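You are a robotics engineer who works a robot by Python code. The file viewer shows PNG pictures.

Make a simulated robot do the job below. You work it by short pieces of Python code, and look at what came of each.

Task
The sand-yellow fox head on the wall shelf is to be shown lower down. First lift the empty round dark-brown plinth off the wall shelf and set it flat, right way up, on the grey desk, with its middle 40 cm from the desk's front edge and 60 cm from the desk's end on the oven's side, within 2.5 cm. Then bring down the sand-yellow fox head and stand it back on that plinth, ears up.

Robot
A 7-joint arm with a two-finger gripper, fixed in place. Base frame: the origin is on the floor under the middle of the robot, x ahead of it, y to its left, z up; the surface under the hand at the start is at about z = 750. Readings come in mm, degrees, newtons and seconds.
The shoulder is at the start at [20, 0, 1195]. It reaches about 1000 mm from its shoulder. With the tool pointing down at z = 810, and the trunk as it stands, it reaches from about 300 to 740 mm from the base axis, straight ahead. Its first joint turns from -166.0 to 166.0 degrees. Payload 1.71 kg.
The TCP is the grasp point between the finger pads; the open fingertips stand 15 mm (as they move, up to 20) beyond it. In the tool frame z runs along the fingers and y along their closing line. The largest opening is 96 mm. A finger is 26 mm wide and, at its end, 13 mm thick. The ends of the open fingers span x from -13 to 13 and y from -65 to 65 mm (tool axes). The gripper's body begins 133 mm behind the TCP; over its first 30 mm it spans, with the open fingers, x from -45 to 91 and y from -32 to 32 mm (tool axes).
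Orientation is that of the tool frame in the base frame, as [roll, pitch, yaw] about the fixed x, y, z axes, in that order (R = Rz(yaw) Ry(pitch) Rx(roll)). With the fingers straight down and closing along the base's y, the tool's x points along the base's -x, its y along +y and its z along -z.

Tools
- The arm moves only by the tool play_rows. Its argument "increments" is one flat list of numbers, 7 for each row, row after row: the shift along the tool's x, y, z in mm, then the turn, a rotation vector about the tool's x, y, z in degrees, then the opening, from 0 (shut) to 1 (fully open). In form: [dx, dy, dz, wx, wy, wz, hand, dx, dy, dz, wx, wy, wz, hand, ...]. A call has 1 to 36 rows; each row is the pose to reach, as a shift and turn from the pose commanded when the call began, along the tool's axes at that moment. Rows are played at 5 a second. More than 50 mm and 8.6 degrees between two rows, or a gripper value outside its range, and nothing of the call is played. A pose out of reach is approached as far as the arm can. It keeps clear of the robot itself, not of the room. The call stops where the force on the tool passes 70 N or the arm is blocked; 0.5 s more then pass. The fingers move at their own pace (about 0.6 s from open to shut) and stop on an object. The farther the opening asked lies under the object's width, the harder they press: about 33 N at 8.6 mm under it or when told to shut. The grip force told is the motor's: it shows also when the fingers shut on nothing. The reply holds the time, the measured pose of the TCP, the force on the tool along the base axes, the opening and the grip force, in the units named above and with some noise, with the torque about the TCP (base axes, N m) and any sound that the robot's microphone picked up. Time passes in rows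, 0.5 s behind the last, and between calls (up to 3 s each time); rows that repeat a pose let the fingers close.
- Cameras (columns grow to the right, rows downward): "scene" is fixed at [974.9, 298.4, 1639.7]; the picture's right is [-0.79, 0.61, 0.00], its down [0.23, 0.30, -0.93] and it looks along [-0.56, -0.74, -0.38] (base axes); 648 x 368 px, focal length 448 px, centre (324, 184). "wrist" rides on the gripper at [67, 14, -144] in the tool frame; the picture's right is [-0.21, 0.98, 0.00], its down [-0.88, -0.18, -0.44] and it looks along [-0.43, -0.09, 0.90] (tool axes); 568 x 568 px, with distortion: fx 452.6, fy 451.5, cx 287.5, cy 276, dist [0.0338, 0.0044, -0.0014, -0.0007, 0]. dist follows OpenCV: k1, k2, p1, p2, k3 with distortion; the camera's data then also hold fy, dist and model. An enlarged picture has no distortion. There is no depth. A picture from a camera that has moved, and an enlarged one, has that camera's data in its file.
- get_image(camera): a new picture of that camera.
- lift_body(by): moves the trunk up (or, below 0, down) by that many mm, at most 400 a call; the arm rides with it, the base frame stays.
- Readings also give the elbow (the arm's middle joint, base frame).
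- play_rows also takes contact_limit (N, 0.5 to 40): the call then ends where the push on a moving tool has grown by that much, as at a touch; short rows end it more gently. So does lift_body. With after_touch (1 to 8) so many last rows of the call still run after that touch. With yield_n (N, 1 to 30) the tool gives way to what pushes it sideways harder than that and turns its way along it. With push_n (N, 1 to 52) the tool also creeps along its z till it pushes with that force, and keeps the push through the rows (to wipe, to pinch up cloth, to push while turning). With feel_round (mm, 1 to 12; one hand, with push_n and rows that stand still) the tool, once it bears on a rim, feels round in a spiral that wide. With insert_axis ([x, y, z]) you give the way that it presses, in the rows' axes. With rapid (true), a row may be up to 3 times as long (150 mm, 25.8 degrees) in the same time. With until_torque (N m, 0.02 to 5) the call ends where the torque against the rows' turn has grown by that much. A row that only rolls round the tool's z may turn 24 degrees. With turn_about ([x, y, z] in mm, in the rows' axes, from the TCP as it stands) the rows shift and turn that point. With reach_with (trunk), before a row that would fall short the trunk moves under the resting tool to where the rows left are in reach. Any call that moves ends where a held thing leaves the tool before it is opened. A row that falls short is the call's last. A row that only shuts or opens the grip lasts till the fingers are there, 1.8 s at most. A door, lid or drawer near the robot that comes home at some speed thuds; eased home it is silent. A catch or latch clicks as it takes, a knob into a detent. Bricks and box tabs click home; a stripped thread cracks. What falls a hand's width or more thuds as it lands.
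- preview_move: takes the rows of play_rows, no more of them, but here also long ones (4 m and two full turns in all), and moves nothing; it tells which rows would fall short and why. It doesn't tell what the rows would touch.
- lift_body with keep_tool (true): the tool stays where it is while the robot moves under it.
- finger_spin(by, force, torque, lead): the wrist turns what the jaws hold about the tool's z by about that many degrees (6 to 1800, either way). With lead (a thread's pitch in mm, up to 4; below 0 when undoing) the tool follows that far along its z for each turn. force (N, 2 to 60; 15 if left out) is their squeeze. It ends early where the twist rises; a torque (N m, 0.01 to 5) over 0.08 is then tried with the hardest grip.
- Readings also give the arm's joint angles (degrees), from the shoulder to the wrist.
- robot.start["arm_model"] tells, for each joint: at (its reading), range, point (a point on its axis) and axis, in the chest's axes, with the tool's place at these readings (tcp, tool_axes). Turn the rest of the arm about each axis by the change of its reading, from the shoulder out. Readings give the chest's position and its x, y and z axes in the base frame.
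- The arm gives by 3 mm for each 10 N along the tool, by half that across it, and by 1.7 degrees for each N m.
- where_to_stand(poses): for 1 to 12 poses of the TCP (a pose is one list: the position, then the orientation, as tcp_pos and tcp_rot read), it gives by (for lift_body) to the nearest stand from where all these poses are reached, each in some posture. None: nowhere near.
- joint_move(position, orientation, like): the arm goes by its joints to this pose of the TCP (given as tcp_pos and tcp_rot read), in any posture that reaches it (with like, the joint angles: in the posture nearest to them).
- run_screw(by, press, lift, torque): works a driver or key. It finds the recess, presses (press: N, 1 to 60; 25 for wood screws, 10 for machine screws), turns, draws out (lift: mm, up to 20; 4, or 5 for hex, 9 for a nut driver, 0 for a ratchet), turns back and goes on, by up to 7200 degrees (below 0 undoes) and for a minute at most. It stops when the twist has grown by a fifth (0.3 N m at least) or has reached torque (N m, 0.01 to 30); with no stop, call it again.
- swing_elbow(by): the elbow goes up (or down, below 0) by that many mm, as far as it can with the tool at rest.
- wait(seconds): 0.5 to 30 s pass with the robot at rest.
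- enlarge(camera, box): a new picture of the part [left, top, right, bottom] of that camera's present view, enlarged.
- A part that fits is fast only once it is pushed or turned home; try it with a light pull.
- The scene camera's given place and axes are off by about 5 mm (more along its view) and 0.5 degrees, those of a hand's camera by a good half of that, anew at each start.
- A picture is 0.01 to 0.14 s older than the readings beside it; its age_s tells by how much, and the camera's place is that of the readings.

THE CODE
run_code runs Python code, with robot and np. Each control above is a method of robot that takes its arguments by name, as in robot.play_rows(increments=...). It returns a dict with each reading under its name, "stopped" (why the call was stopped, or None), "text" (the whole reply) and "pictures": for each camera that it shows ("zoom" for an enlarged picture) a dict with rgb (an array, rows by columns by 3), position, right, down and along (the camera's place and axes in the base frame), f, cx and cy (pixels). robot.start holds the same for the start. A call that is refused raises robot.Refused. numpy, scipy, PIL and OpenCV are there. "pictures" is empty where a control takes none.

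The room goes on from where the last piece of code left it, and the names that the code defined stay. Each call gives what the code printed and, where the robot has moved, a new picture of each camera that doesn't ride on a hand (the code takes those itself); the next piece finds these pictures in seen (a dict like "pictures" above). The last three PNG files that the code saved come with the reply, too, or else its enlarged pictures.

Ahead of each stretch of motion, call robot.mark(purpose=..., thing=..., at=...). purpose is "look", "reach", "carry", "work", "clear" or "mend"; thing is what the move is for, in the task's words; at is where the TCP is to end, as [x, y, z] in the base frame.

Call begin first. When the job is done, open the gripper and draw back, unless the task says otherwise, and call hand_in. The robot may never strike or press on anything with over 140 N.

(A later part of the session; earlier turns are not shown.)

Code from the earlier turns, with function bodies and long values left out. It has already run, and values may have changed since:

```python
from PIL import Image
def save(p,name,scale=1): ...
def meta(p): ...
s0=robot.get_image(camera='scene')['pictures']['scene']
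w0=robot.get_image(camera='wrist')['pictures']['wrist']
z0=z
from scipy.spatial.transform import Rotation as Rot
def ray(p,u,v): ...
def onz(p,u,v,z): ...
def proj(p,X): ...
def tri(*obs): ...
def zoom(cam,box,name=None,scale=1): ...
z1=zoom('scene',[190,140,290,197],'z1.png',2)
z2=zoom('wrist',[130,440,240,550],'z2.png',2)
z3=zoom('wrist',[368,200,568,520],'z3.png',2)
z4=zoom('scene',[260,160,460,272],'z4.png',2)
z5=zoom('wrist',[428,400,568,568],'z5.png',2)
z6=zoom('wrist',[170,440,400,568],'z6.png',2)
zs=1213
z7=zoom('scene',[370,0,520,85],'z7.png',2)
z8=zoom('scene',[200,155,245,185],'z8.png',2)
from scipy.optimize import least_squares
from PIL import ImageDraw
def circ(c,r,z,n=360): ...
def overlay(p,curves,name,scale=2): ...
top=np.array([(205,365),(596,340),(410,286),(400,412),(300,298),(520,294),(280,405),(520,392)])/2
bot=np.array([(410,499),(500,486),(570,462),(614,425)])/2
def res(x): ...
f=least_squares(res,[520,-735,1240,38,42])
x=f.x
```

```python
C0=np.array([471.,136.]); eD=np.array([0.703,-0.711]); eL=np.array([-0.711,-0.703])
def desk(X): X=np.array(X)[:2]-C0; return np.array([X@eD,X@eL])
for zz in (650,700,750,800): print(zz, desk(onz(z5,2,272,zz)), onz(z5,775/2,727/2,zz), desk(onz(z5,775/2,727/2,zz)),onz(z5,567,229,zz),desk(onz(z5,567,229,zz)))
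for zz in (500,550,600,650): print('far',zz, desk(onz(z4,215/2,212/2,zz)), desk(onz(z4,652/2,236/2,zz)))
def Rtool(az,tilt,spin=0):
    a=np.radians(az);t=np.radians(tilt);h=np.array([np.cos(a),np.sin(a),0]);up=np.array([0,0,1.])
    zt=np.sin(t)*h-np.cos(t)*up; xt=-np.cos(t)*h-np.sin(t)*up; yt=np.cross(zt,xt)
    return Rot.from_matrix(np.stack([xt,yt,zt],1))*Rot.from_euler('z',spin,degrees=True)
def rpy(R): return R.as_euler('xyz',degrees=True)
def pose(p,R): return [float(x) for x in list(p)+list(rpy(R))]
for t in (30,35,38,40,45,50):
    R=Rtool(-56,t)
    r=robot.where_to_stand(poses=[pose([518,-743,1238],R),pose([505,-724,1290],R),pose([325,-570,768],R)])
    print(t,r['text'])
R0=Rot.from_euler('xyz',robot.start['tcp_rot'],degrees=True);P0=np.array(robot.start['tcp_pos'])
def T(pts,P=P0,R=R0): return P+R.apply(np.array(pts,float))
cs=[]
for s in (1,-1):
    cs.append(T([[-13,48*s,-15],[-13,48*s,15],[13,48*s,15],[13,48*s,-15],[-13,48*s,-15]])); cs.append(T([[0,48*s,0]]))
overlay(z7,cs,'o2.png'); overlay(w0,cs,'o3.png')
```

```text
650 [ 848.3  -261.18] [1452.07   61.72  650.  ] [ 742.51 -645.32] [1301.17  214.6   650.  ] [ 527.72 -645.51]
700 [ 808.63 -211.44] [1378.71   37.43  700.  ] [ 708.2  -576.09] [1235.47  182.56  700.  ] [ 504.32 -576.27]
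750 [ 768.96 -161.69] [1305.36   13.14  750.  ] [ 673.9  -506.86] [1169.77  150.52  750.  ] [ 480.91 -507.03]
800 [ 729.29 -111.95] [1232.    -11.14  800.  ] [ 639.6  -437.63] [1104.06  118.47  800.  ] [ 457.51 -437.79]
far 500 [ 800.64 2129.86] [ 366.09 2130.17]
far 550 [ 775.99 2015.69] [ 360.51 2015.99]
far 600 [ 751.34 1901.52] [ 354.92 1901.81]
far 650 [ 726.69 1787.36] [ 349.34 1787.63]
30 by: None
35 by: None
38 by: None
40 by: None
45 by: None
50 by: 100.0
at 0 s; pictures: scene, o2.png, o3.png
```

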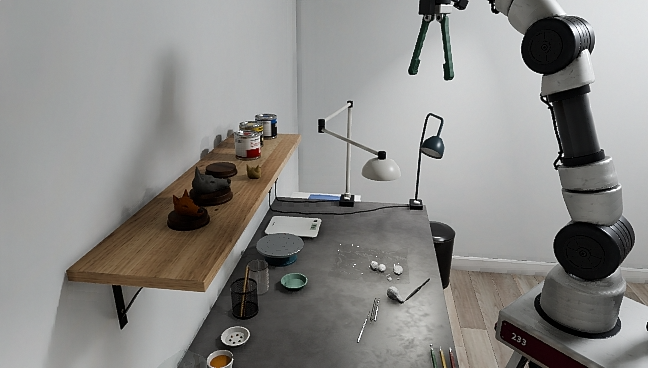

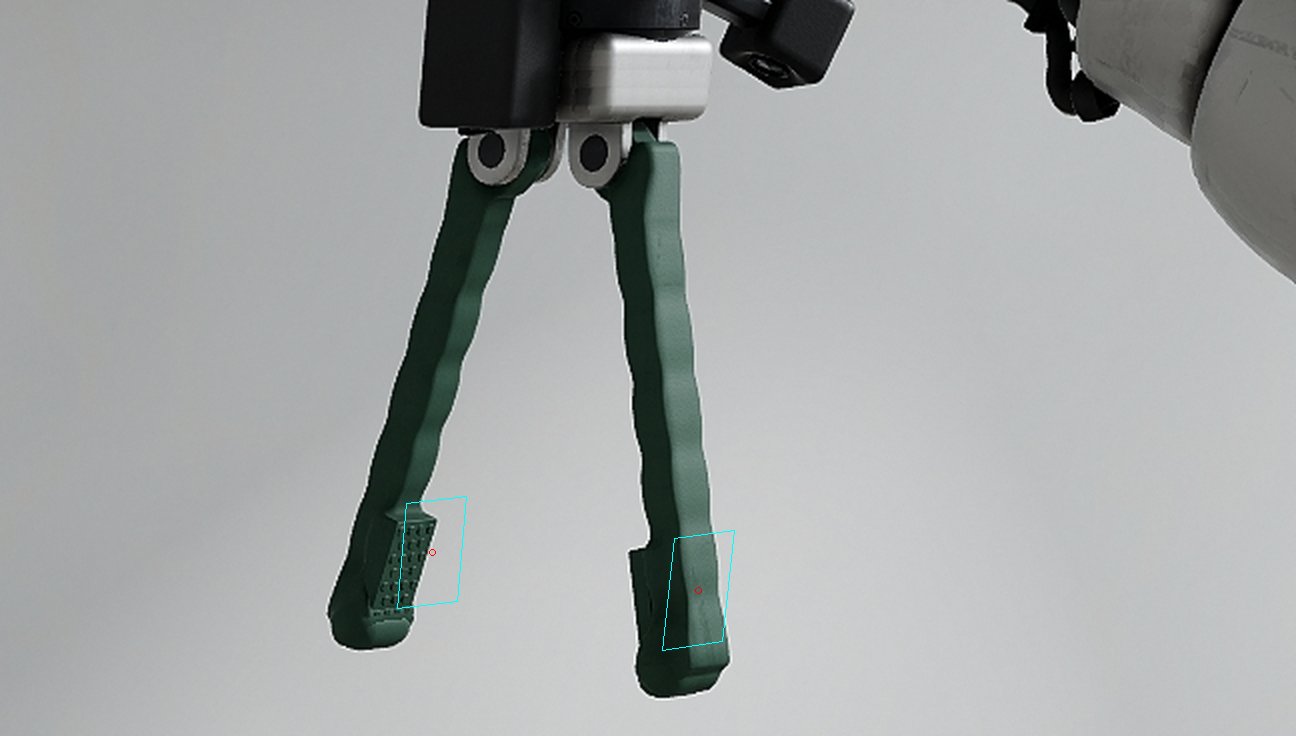

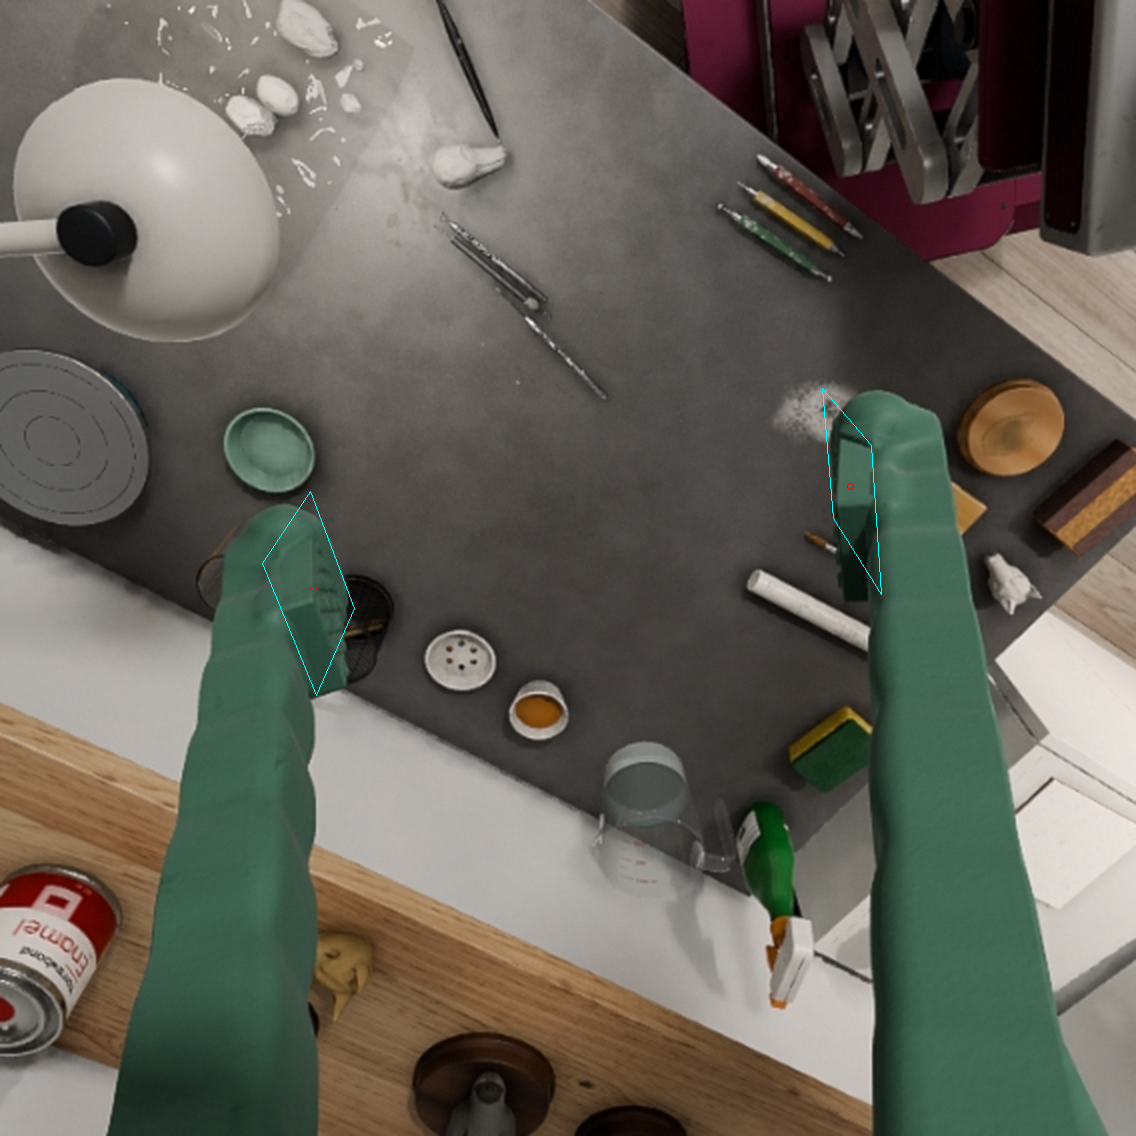

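```python
am=robot.start['arm_model']
def fk(q,rd,full=False):
    Rr=Rot.identity();t=np.zeros(3);pts=[]
    for i in range(7):
        p=np.array(am['point'][i]);a=np.array(am['axis'][i]);a/=np.linalg.norm(a)
        pts.append(Rr.apply(p)+t)
        Ri=Rot.from_rotvec(a*np.radians(q[i]-am['at'][i]));ti=p-Ri.apply(p)
        t=Rr.apply(ti)+t;Rr=Rr*Ri
    Rc=Rot.from_matrix(np.array(rd['chest axes']).T);c=np.array(rd['chest position'])
    P=Rc.apply(Rr.apply(am['tcp'])+t)+c; R=Rc*Rr*Rot.from_matrix(np.array(am['tool_axes']).T)
    return (P,R,Rc.apply(np.array(pts))+c) if full else (P,R)
rng=np.array(am['range'])
def ik(P,R,rd,q0):
    def r(q):
        p,Rq=fk(q,rd); return np.r_[p-P,(Rq*R.inv()).as_rotvec(degrees=True)*5,0.003*(q-q0),0.01*q[2]]
    f=least_squares(r,np.clip(q0,rng[:,0]+.1,rng[:,1]-.1),bounds=(rng[:,0],rng[:,1])); return f.x,np.linalg.norm(f.fun[:6])
rd=dict(robot.start); rd['chest position']=[19.3,-0.9,1300]
for t in (38,40,42,45,48,50):
    R=Rtool(-56,t)
    for P in ([512,-735,1238],[325,-570,768]):
        print(t,P,ik(np.array(P,float),R,rd,np.array([56,60,0,40,0,30,0.])),robot.where_to_stand(poses=[pose(P,R)])['text'])
```

```text
38 [512, -735, 1238] (array([56.21, 67.63,  0.02, 25.11,  0.14, 49.27, -0.24]), np.float64(0.00047566095148822077)) by: None
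38 [325, -570, 768] (array([ 64.27,  84.69,   0.77,  87.42,  -8.83, -30.08,   0.73]), np.float64(0.00027788854031669536)) by: 0.0
40 [512, -735, 1238] (array([56.21, 64.23,  0.02, 33.29,  0.16, 42.48, -0.27]), np.float64(0.00016462483937861454)) by: None
40 [325, -570, 768] (array([ 64.29,  85.25,   0.65,  88.06,  -8.72, -33.28,   0.57]), np.float64(0.00028419210783204473)) by: 0.0
42 [512, -735, 1238] (array([56.22, 61.99,  0.03, 39.01,  0.18, 37.  , -0.3 ]), np.float64(5.300931649007037e-05)) by: None
42 [325, -570, 768] (array([ 64.34,  85.88,   0.56,  88.58,  -8.63, -36.42,   0.42]), np.float64(0.0002898950276913644)) by: 0.0
45 [512, -735, 1238] (array([56.23, 59.58,  0.04, 45.66,  0.22, 29.78, -0.35]), np.float64(3.5977013806395715e-05)) by: None
45 [325, -570, 768] (array([ 64.43,  86.92,   0.45,  89.15,  -8.54, -41.04,   0.19]), np.float64(0.0002972685355406868)) by: 0.0
48 [512, -735, 1238] (array([56.24, 57.83,  0.06, 50.99,  0.27, 23.2 , -0.41]), np.float64(8.913431534559164e-05)) by: 100.0
48 [325, -570, 768] (array([ 64.53,  88.09,   0.37,  89.47,  -8.5 , -45.53,  -0.01]), np.float64(0.000303219134482383)) by: 0.0
50 [512, -735, 1238] (array([56.25, 56.92,  0.09, 54.05,  0.3 , 19.04, -0.46]), np.float64(0.00011555121397246618)) by: 100.0
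50 [325, -570, 768] (array([ 64.61,  88.94,   0.33,  89.55,  -8.5 , -48.45,  -0.14]), np.float64(0.000306407781404385)) by: 0.0
at 0 s; pictures: scene
```

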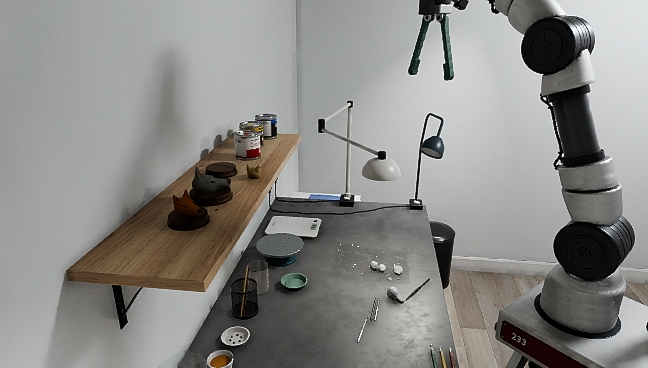

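```python
def row(P,R,g,Pc,Rc): return [float(x) for x in list(Rc.inv().apply(np.array(P,float)-Pc))+list((Rc.inv()*R).as_rotvec(degrees=True))+[g]]
for t in (38,40,42,45,48):
    R=Rtool(-56,t)
    rows=row([400,-570,1300],R,1,P0,R0)+row([490,-703,1180],R,1,P0,R0)+row([512,-735,1138],R,1,P0,R0)+row([508,-729,1188],R,1,P0,R0)
    r=robot.preview_move(increments=rows); print(t,r['text'])
```

```text
38 every row is in reach
40 every row is in reach
42 every row is in reach
45 every row is in reach
48 every row is in reach
at 0 s; pictures: scene
```

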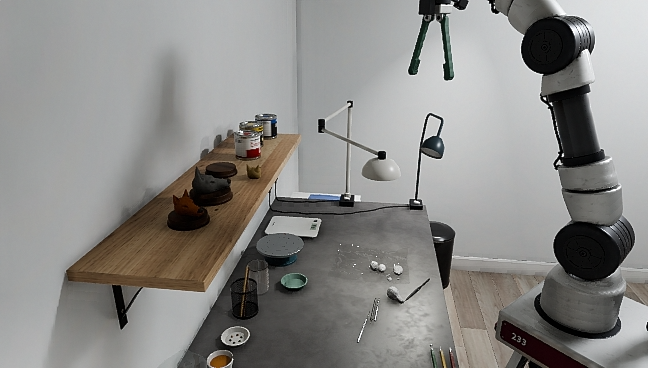

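```python
camR=R0.inv().apply(np.array([w0['right'],w0['down'],w0['along']])); camP=R0.inv().apply(w0['position']-P0)
def wcam(P,R):
    p=dict(w0); p['position']=np.array(P)+R.apply(camP); p['right'],p['down'],p['along']=R.apply(camR); return p
def D(d,l,z): return np.r_[C0+d*eD+l*eL,z]
pts=[D(400,-507,760),D(400,-507,1000),D(400,-900,1000),D(700,-507,1000),D(0,0,750),D(400,0,750),D(400,600,750),[512,-735,1238]]
for P,az,t in [([230,-450,1480],8,28),([230,-450,1480],0,30),([230,-450,1480],15,25),([430,-615,1335],-56,42),([465,-665,1300],-56,42)]:
    R=Rtool(az,t); print(P,az,t,proj(wcam(P,R),pts).round().tolist(), ik(np.array(P,float),R,rd,np.array(am['at']))[0])
```

```text
[230, -450, 1480] 8 28 [[503.0, 229.0], [538.0, 299.0], [591.0, 339.0], [437.0, 345.0], [592.0, -23.0], [399.0, 135.0], [155.0, -90.0], [28.0, 274.0]] [ 79.12  14.22   0.18  77.97  27.97  86.64 -88.31]
[230, -450, 1480] 0 30 [[557.0, 185.0], [601.0, 256.0], [667.0, 294.0], [491.0, 313.0], [646.0, -112.0], [433.0, 98.0], [161.0, -100.0], [77.0, 278.0]] [ 79.71  11.41   0.01  82.56  29.83  81.42 -83.01]
[230, -450, 1480] 15 25 [[461.0, 271.0], [491.0, 340.0], [537.0, 382.0], [394.0, 379.0], [552.0, 49.0], [371.0, 172.0], [155.0, -69.0], [-15.0, 271.0]] [ 77.82  16.51   0.35  73.68  24.88  90.87 -92.31]
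[430, -615, 1335] -56 42 [[524605947149.0, -491870225141.0], [-664670.0, 440607.0], [-62651.0, 34730.0], [21970.0, -10706.0], [-1286.0, 5063.0], [9660.0, -16191.0], [-3.0, -761.0], [300.0, 221.0]] [53.11 31.33 -5.   82.15  6.81 24.73 -5.46]
[465, -665, 1300] -56 42 [[-3526851.0, 3283872.0], [-36632.0, 24397.0], [-14989.0, 8531.0], [182354.0, -90312.0], [-426.0, 2458.0], [198634.0, -346833.0], [-172.0, -1281.0], [294.0, 225.0]] [53.5  42.15 -5.05 68.51  7.23 27.57 -5.06]
at 0 s; pictures: none, as the robot has not moved
```

```python
from scipy.spatial.transform import Slerp
from scipy.interpolate import CubicSpline, PchipInterpolator
last=dict(robot.start)
def cur(): return np.array(last['tcp_pos'],float),Rot.from_euler('xyz',last['tcp_rot'],degrees=True)
def plan(wps,g0,g1=None,v=35,w=6.5,nmin=3):
    Pc,Rc=cur(); g1=g0 if g1 is None else g1
    Ps=np.array([Pc]+[np.array(p,float) for p,_ in wps]); Rs=Rot.concatenate([Rc]+[r for _,r in wps])
    c=[max(np.linalg.norm(Ps[i+1]-Ps[i])/v,np.degrees((Rs[i].inv()*Rs[i+1]).magnitude())/w,1e-3) for i in range(len(wps))]
    s=np.r_[0,np.cumsum(c)]; sp=PchipInterpolator(s,Ps); sl=Slerp(s,Rs)
    n=max(nmin,int(np.ceil(s[-1]))+2)
    wt=np.minimum(1,np.minimum(np.arange(1,n+1),np.arange(n,0,-1))/3.); u=np.minimum(np.cumsum(wt)/wt.sum(),1)
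    return [(sp(x*s[-1]),sl(x*s[-1]),g0+(g1-g0)*x) for x in u]
def rows_of(pl):
    Pc,Rc=cur(); return sum([row(P,R,float(g),Pc,Rc) for P,R,g in pl],[])
def play(pl,**k):
    global last
    r=robot.play_rows(increments=rows_of(pl),**k); last=r; print(r['text']); return r
def img(cam,name=None,scale=2):
    p=robot.get_image(camera=cam)['pictures'][cam]
    if name: save(p,name,scale)
    return p
robot.mark(purpose='reach',thing='empty round dark-brown plinth',at=[512,-735,1238])
last=robot.lift_body(by=100,keep_tool=True); print(last['text'])
pl=plan([([230,-460,1480],Rtool(12,32))],1)
pv=robot.preview_move(increments=rows_of(pl))['text']; print(pv)
if 'every row' in pv:
    robot.mark(purpose='look',thing="desk's end on the oven's side",at=[230,-460,1480])
    play(pl)
    w1=img('wrist','w1.png')
```

```text
t: 2.2
tcp_pos: [73.5, -430.2, 1492.2]
tcp_rot: [-179.7, -0.2, 179.9]
ft_force: [0.0, -0.6, 0.6]
wrist_torque: [-0.01, 0.02, -0.01]
finger_gap: 95.9
grip_force: 0.1
joint angles: [82.0, 8.3, -5.5, 77.8, 1.6, 93.7, -87.4]
elbow: [30.3, -94.1, 1687.2]
trunk travel left (down, up): [-375.0, 11.0]
chest position: [20.0, 1.1, 1295.8]
chest axes: [[0.9999, 0.0002, -0.0164], [-0.0002, 1.0, 0.0], [0.0164, 0.0, 0.9999]]
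every row is in reach
t: 5.0
tcp_pos: [228.4, -460.7, 1480.6]
tcp_rot: [179.9, 32.2, -167.9]
ft_force: [0.6, -0.8, -0.2]
wrist_torque: [0.02, 0.05, -0.03]
finger_gap: 95.9
grip_force: 0.0
joint angles: [84.5, 17.1, -0.2, 74.3, 33.0, 92.6, -96.6]
elbow: [33.2, -153.8, 1669.3]
joints allow a turn about the tool's z of: [270.0, -80.0]
trunk travel left (down, up): [-375.0, 11.0]
chest position: [20.0, 1.1, 1295.6]
chest axes: [[0.9999, 0.0001, -0.0165], [-0.0001, 1.0, 0.0], [0.0165, 0.0, 0.9999]]
at 5 s; pictures: scene, w1.png
```

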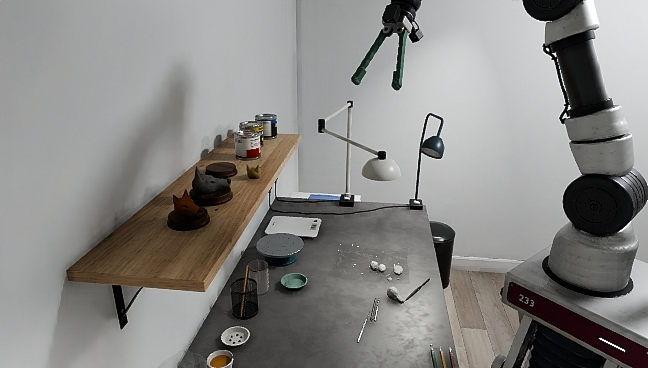

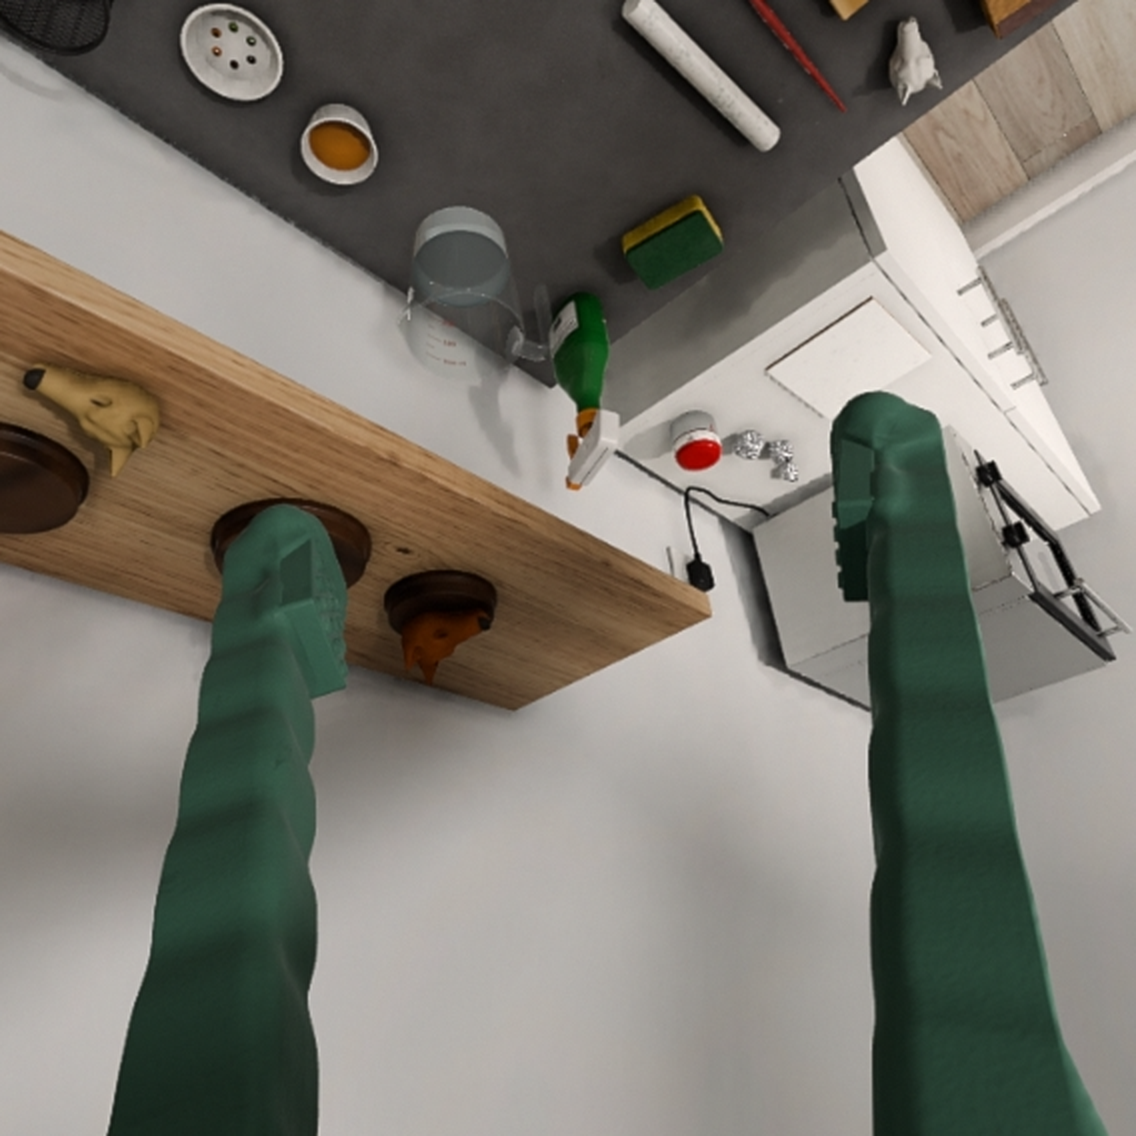

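```python
rd1=dict(last)
a1=zoom('wrist',[0,165,110,275],'a1.png',2)
a2=zoom('wrist',[400,0,560,160],'a2.png',2)
a3=zoom('wrist',[170,140,370,360],'a3.png',2)
sA=zoom('scene',[320,10,460,100])
for n,(u,v) in dict(a=(1080,0),b=(900,133),c=(840,178),d=(555,384)).items(): X=onz(w1,u/2,v/2,750);print(n,X,desk(X))
print(tri((w1,116,25),(w0,230.5,329)))
print(tri((w1,555/2,384/2),(z6,1015/2,548/2)))
print(tri((w1,405/2,551/2),(z6,605/2,1006/2)))
```

```text
a [523.15  97.17 750.  ] [64.27 -9.78]
b [645.21 -27.38 750.  ] [238.63  -9.  ]
c [694.07 -75.81 750.  ] [307.42  -9.7 ]
d [ 984.75 -376.13  750.  ] [725.29  -5.25]
(array([ 534.03, -661.15,  767.32]), [2.1, 2.1])
(array([ 864.8 , -389.67,  860.82]), [0.6, 0.6])
(array([ 557.94, -527.89, 1266.51]), [1.3, 1.3])
at 5 s; pictures: a1.png, a2.png, a3.png
```

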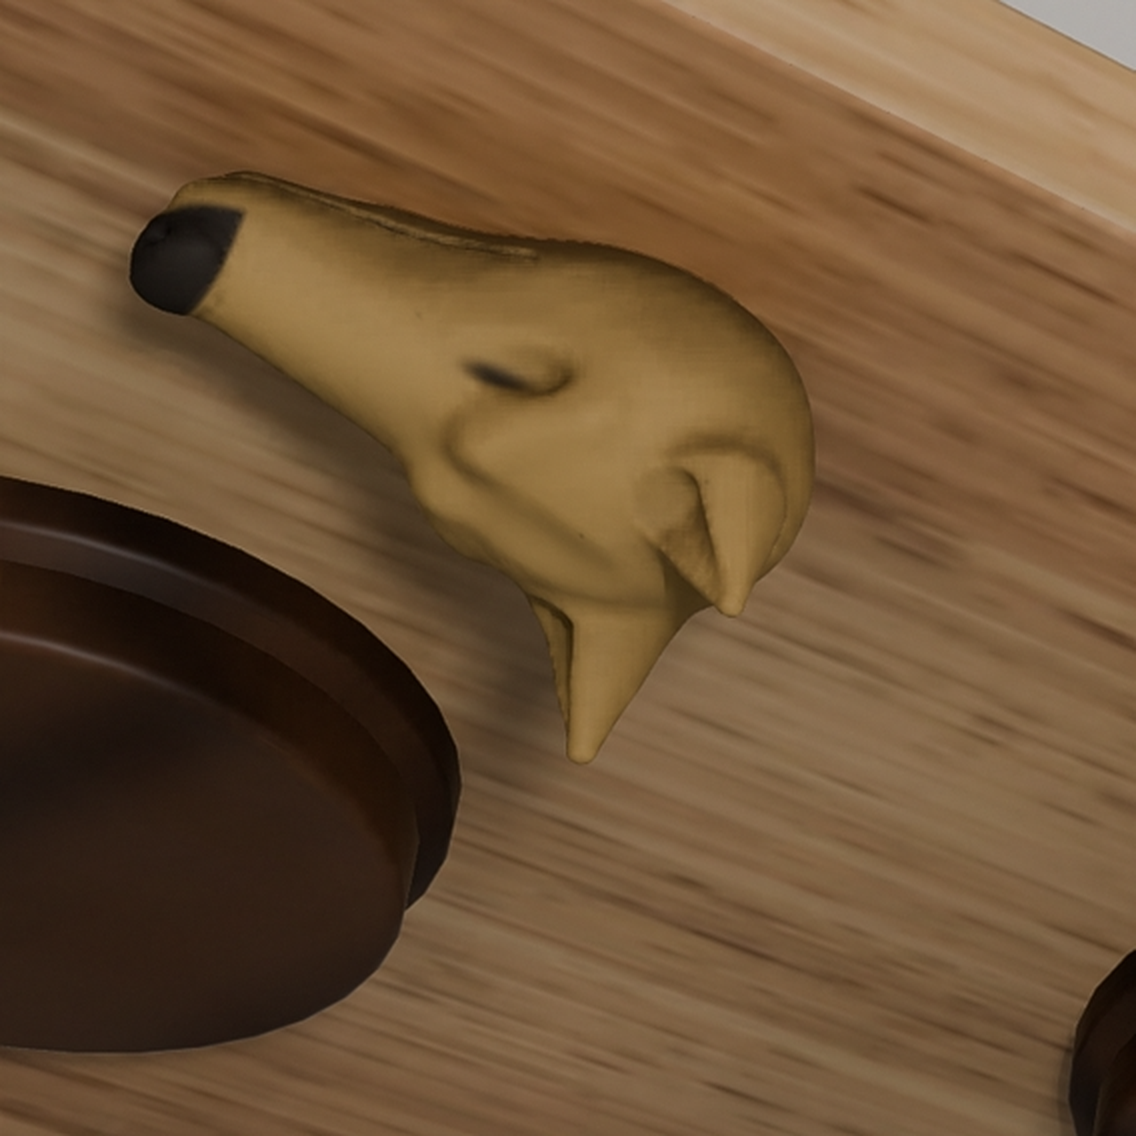

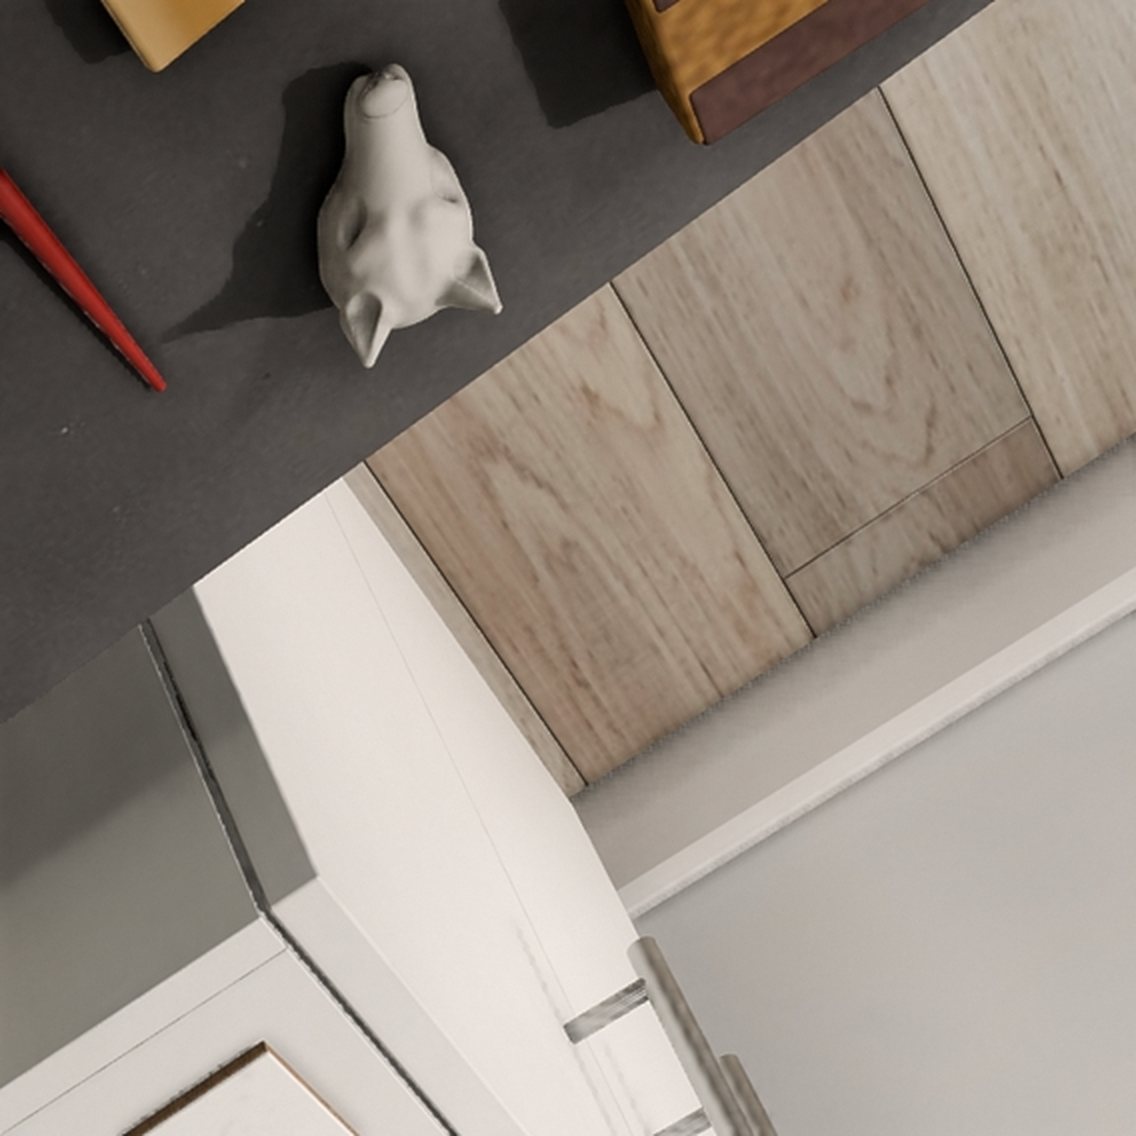

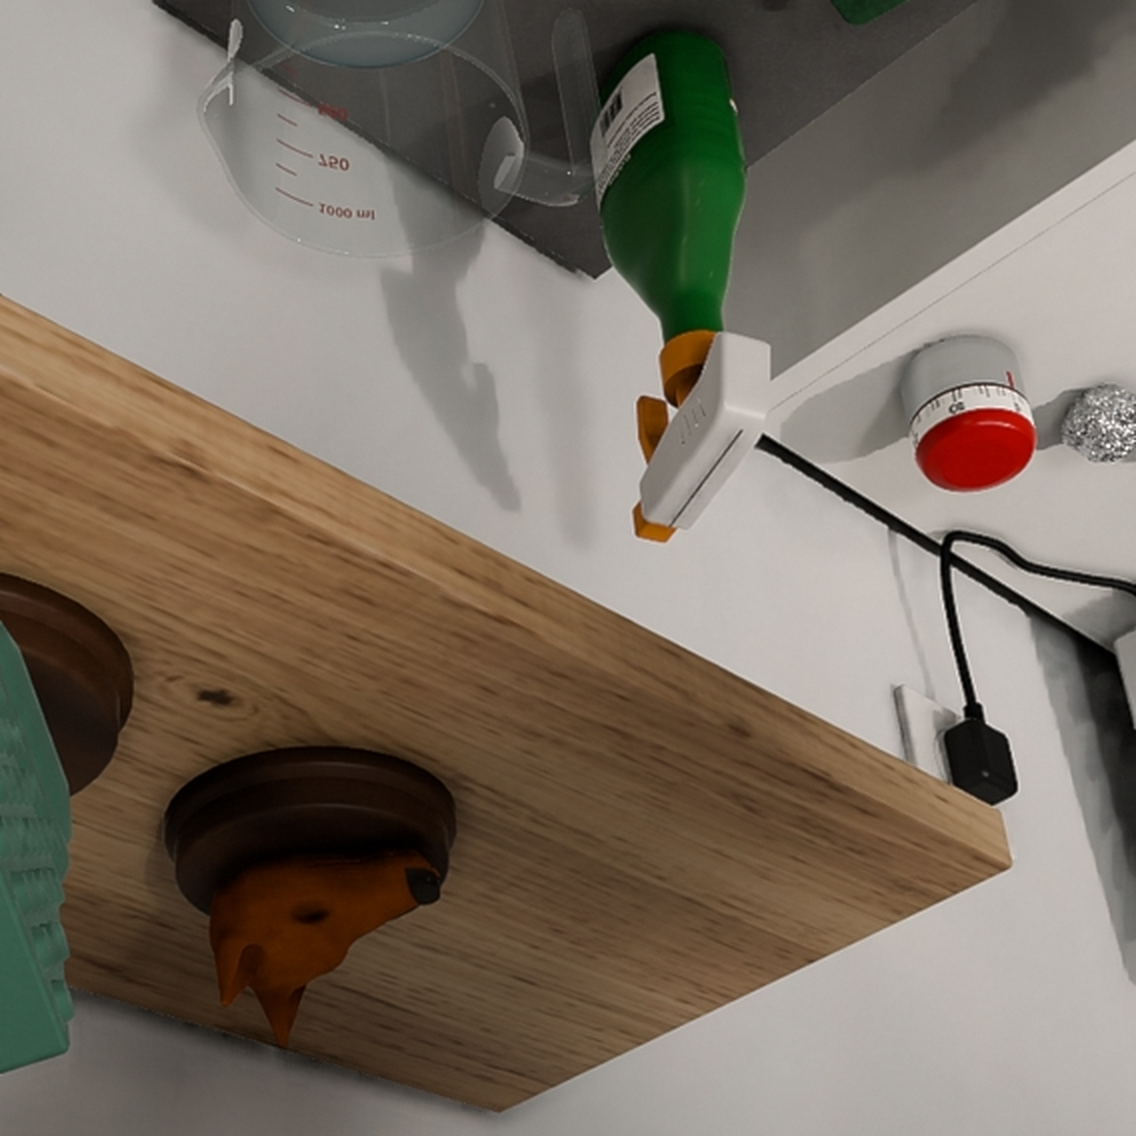

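```python
RG=Rtool(-56,42)
pl=plan([([445,-636,1325],RG)],1)
pv=robot.preview_move(increments=rows_of(pl))['text']; print(pv)
if 'every row' in pv:
    robot.mark(purpose='reach',thing='empty round dark-brown plinth',at=[512,-735,1238])
    play(pl)
    w2=img('wrist','w2.png'); rd2=dict(last)
    b1=zoom('wrist',[190,60,400,290],'b1.png',2)
    sB=zoom('scene',[200,80,380,200],'sB.png',2)
```

```text
every row is in reach
t: 8.3
tcp_pos: [445.1, -636.2, 1325.4]
tcp_rot: [179.9, 42.0, 123.7]
ft_force: [-1.1, 0.0, -0.2]
wrist_torque: [-0.03, -0.03, -0.02]
finger_gap: 95.9
grip_force: 0.1
joint angles: [46.9, 34.1, -18.6, 78.8, 27.5, 27.8, -21.6]
elbow: [187.5, -194.8, 1608.1]
joints allow a turn about the tool's z of: [210.0, -210.0]
trunk travel left (down, up): [-375.0, 11.0]
chest position: [20.3, 1.4, 1295.6]
chest axes: [[0.9999, 0.0, -0.0166], [0.0, 1.0, -0.0002], [0.0166, 0.0002, 0.9999]]
at 8 s; pictures: scene, w2.png, b1.png, sB.png
```

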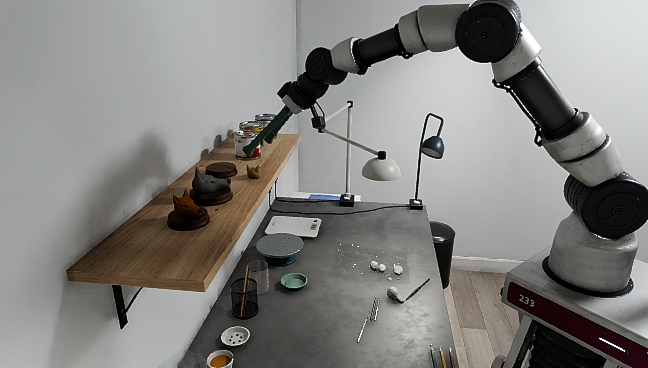

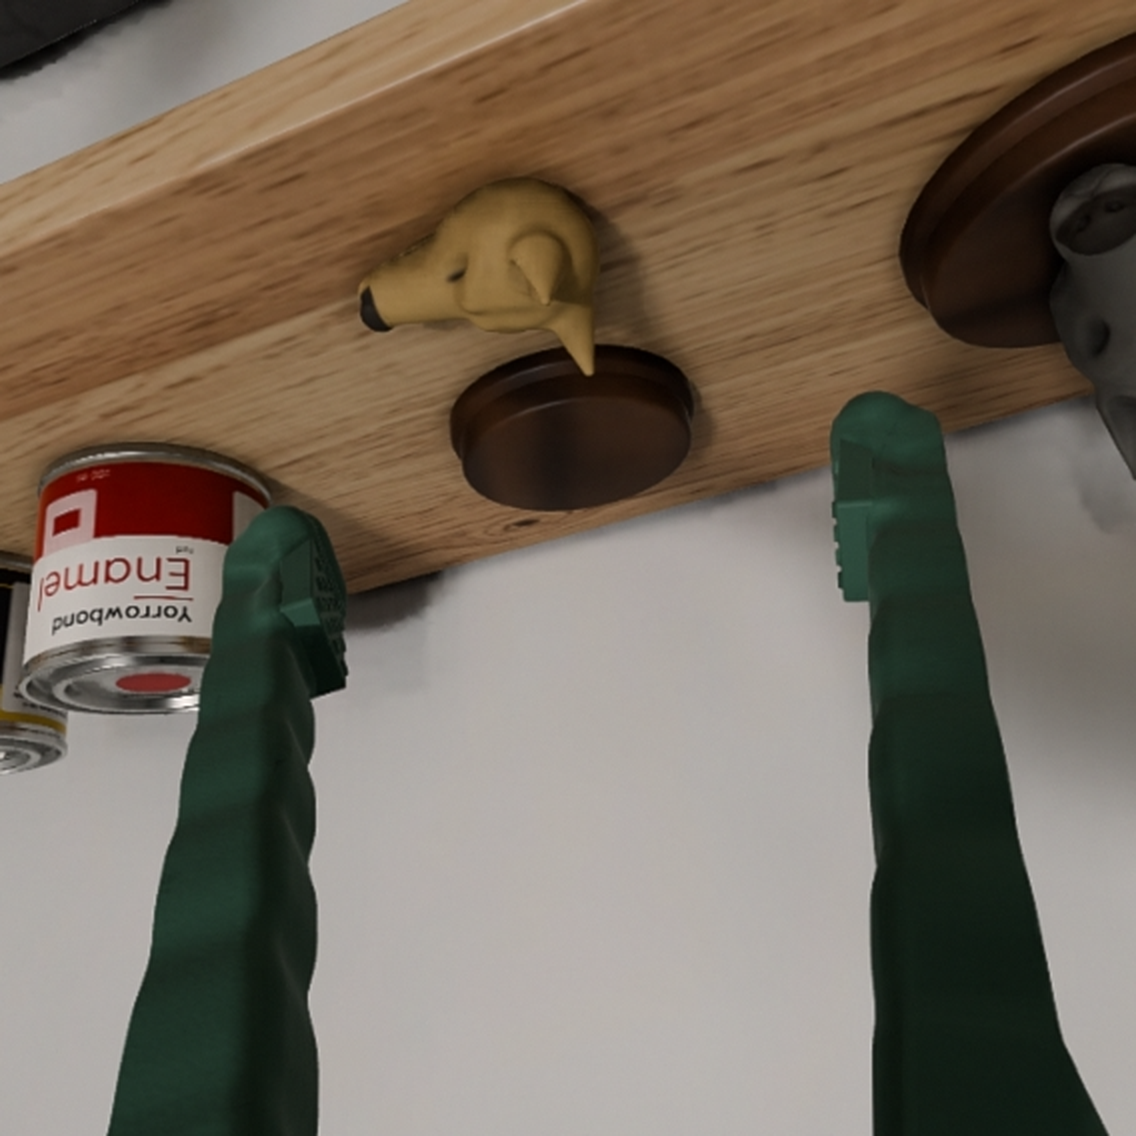

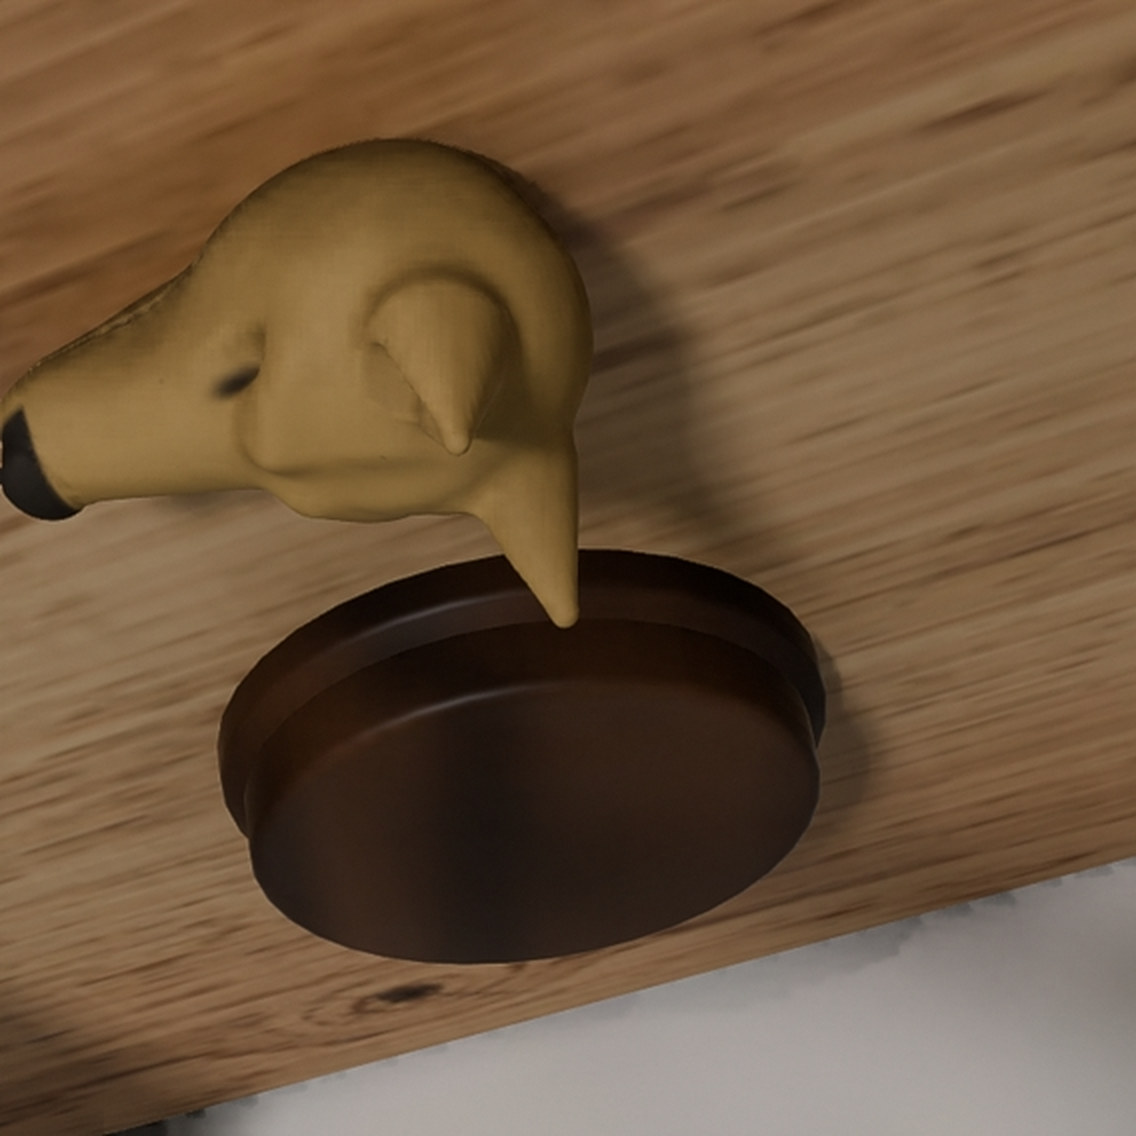

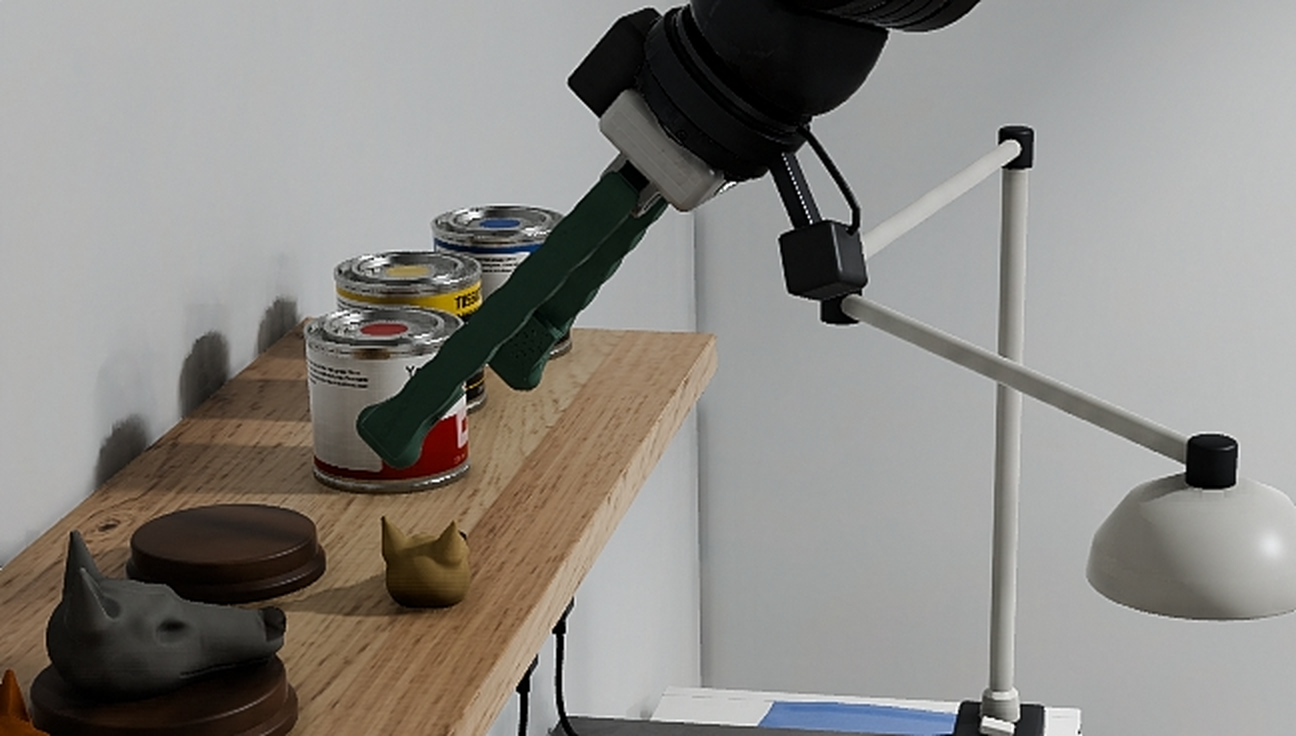

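```python
def iswrist(p): return abs(p['position'][0]-974.9)>1
def corr(p,x=None):
    x=CAL if x is None else x
    d=x[:6] if iswrist(p) else x[6:12]
    M=np.array([p['right'],p['down'],p['along']]).T
    q={k:v for k,v in p.items()}; q['position']=p['position']+M@d[:3]
    q['right'],q['down'],q['along']=(M@Rot.from_rotvec(d[3:],degrees=True).as_matrix()).T
    return q
OBS={
'earW':[(z1,738,317),(z2,391,724),(a1,582,750),(b1,566,616)],
'earF':[(z1,885,326),(z2,510,579),(a1,731,603),(b1,457,441)],
'dot':[(z2,406,525),(a1,581,536),(b1,382,459)],
'eye':[(z2,352,391),(a1,495,376),(b1,236,382)],
'knot1':[(z0,574,576),(z6,605,1006),(a3,214,696)],
'knot2':[(z8,148,267),(b1,408,992)],
'shF':[(s0,410,565),(a3,1011,863)],
'shB':[(s0,134,541),(a3,500,1111)],
'wf1':[(z3,874,382),(a2,368,366)],
'wf2':[(z3,926,352),(a2,500,312)],
'red':[(sB,383,329),(w2,153,683)],
'tip':[(s0,716,684),(w0,606,398)],
'white':[(s0,471,670),(w0,460,660),(w1,232,52)],
'green':[(s0,588,560),(w0,269,450)],
'ball':[(z4,790,705),(w0,277,95)],
'pad1':[(z7,436,517),(w0,313,598)],
'pad2':[(z7,400,520),(w0,346,686)],
}
def BA(extra=None):
    global CAL,PT
    names=list(OBS)
    X0=np.array([tri(*[(p,u/2,v/2) for p,u,v in OBS[n]])[0] for n in names])
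    def r(x,verb=False):
        out=[x[:3]/3,x[3:6]/0.3,x[6:8]/5,[x[8]/8],x[9:12]/0.5]
        X=x[12:].reshape(-1,3)
        for n,Xi in zip(names,X):
            es=[]
            for p,u,v in OBS[n]:
                q=corr(p,x);o,d=ray(q,u/2,v/2);dist=np.linalg.norm(Xi-o);e=np.cross(Xi-o,d)
                sg=np.sqrt(0.3**2+(dist*0.0008)**2+(dist*0.7/p['f'])**2); out.append(e/sg); es.append(round(float(np.linalg.norm(e)),1))
            if verb: print(n,Xi,es)
        d=dict(zip(names,X))
        out.append([(d['knot1'][2]-d[k][2])/s for k,s in (('knot2',.3),('shF',1.5),('shB',1.5))])
        if extra: out.append(extra(d))
        return np.concatenate(out)
    f=least_squares(r,np.r_[np.zeros(12),X0.ravel()],loss='soft_l1'); r(f.x,True); CAL=f.x[:12]; PT=dict(zip(names,f.x[12:].reshape(-1,3))); print(CAL,f.cost)
BA()
ZS=PT['knot2'][2]
botp=[(b1,u,v) for u,v in [(590,549),(700,567),(770,602),(480,554),(400,574),(300,626),(245,682)]]+[(a1,u,v) for u,v in [(10,478),(150,514),(300,590),(400,675)]]+[(z8,u,v) for u,v in [(620,577),(800,553),(950,498)]]
topp=[(b1,u,v) for u,v in [(480,964),(600,951),(700,916),(780,858),(370,951),(290,916)]]+[(a1,u,v) for u,v in [(100,1051),(250,1034),(350,991)]]+[(z8,u,v) for u,v in [(670,176),(850,194),(450,201),(330,243)]]
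def res(x):
    return [np.linalg.norm(onz(corr(p),u/2,v/2,x[2])[:2]-x[:2])-x[3] for p,u,v in topp]+[np.linalg.norm(onz(corr(p),u/2,v/2,x[5])[:2]-x[:2])-x[4] for p,u,v in botp]+[(x[5]-ZS)]
f=least_squares(res,[520,-735,1240,38,42,1220]); print(f.x,f.fun); x=f.x
overlay(corr(b1),[circ(x,x[3],x[2]),circ(x,x[4],x[5]),circ(x,x[4],x[5]+6)],'o1.png')
```

```text
earW [ 468.25 -663.82 1268.37] [0.1, 0.2, 0.2, 0.1]
earF [ 447.52 -642.59 1267.9 ] [0.1, 0.1, 0.1, 0.0]
dot [ 447.67 -657.73 1258.36] [0.1, 0.1, 0.0]
eye [ 436.13 -662.99 1247.89] [0.2, 0.1, 0.0]
knot1 [ 615.08 -537.2  1231.04] [0.9, 0.3, 0.3]
knot2 [ 521.6  -824.33 1231.08] [0.3, 0.1]
shF [ 748.31 -298.52 1230.43] [1.4, 0.3]
shB [ 915.96 -466.14 1231.46] [0.3, 0.1]
wf1 [578.9  -63.08 798.57] [0.1, 0.0]
wf2 [563.89 -33.05 799.59] [0.5, 0.3]
red [ 379.83 -821.7  1299.88] [0.4, 0.1]
tip [ 269.89 -442.94  754.72] [0.9, 0.4]
white [ 536.91 -664.36  767.48] [1.6, 0.0, 0.7]
green [ 251.38 -787.91  770.1 ] [1.1, 0.4]
ball [ -50.11 -669.63  761.6 ] [0.3, 0.3]
pad1 [  63.   -472.62 1515.33] [0.4, 0.0]
pad2 [  79.69 -472.42 1515.92] [0.2, 0.0]
[-1.33 -1.12 -5.9  -0.09  0.1  -0.31  1.69 -2.97  1.46  0.48  0.53 -0.04] 5.212365063135648
[ 504.49 -740.75 1248.06   38.22   41.63 1230.73] [ 0.93  1.89  1.27 -0.13 -0.24 -0.38 -0.05 -0.14  0.24 -0.29 -0.48 -0.83
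 -1.79  0.24 -0.33 -0.64  1.16  1.22  0.38 -0.4   0.38  0.36 -0.66 -0.93
 -0.91  0.01  0.12 -0.34]
at 8 s; pictures: o1.png
```

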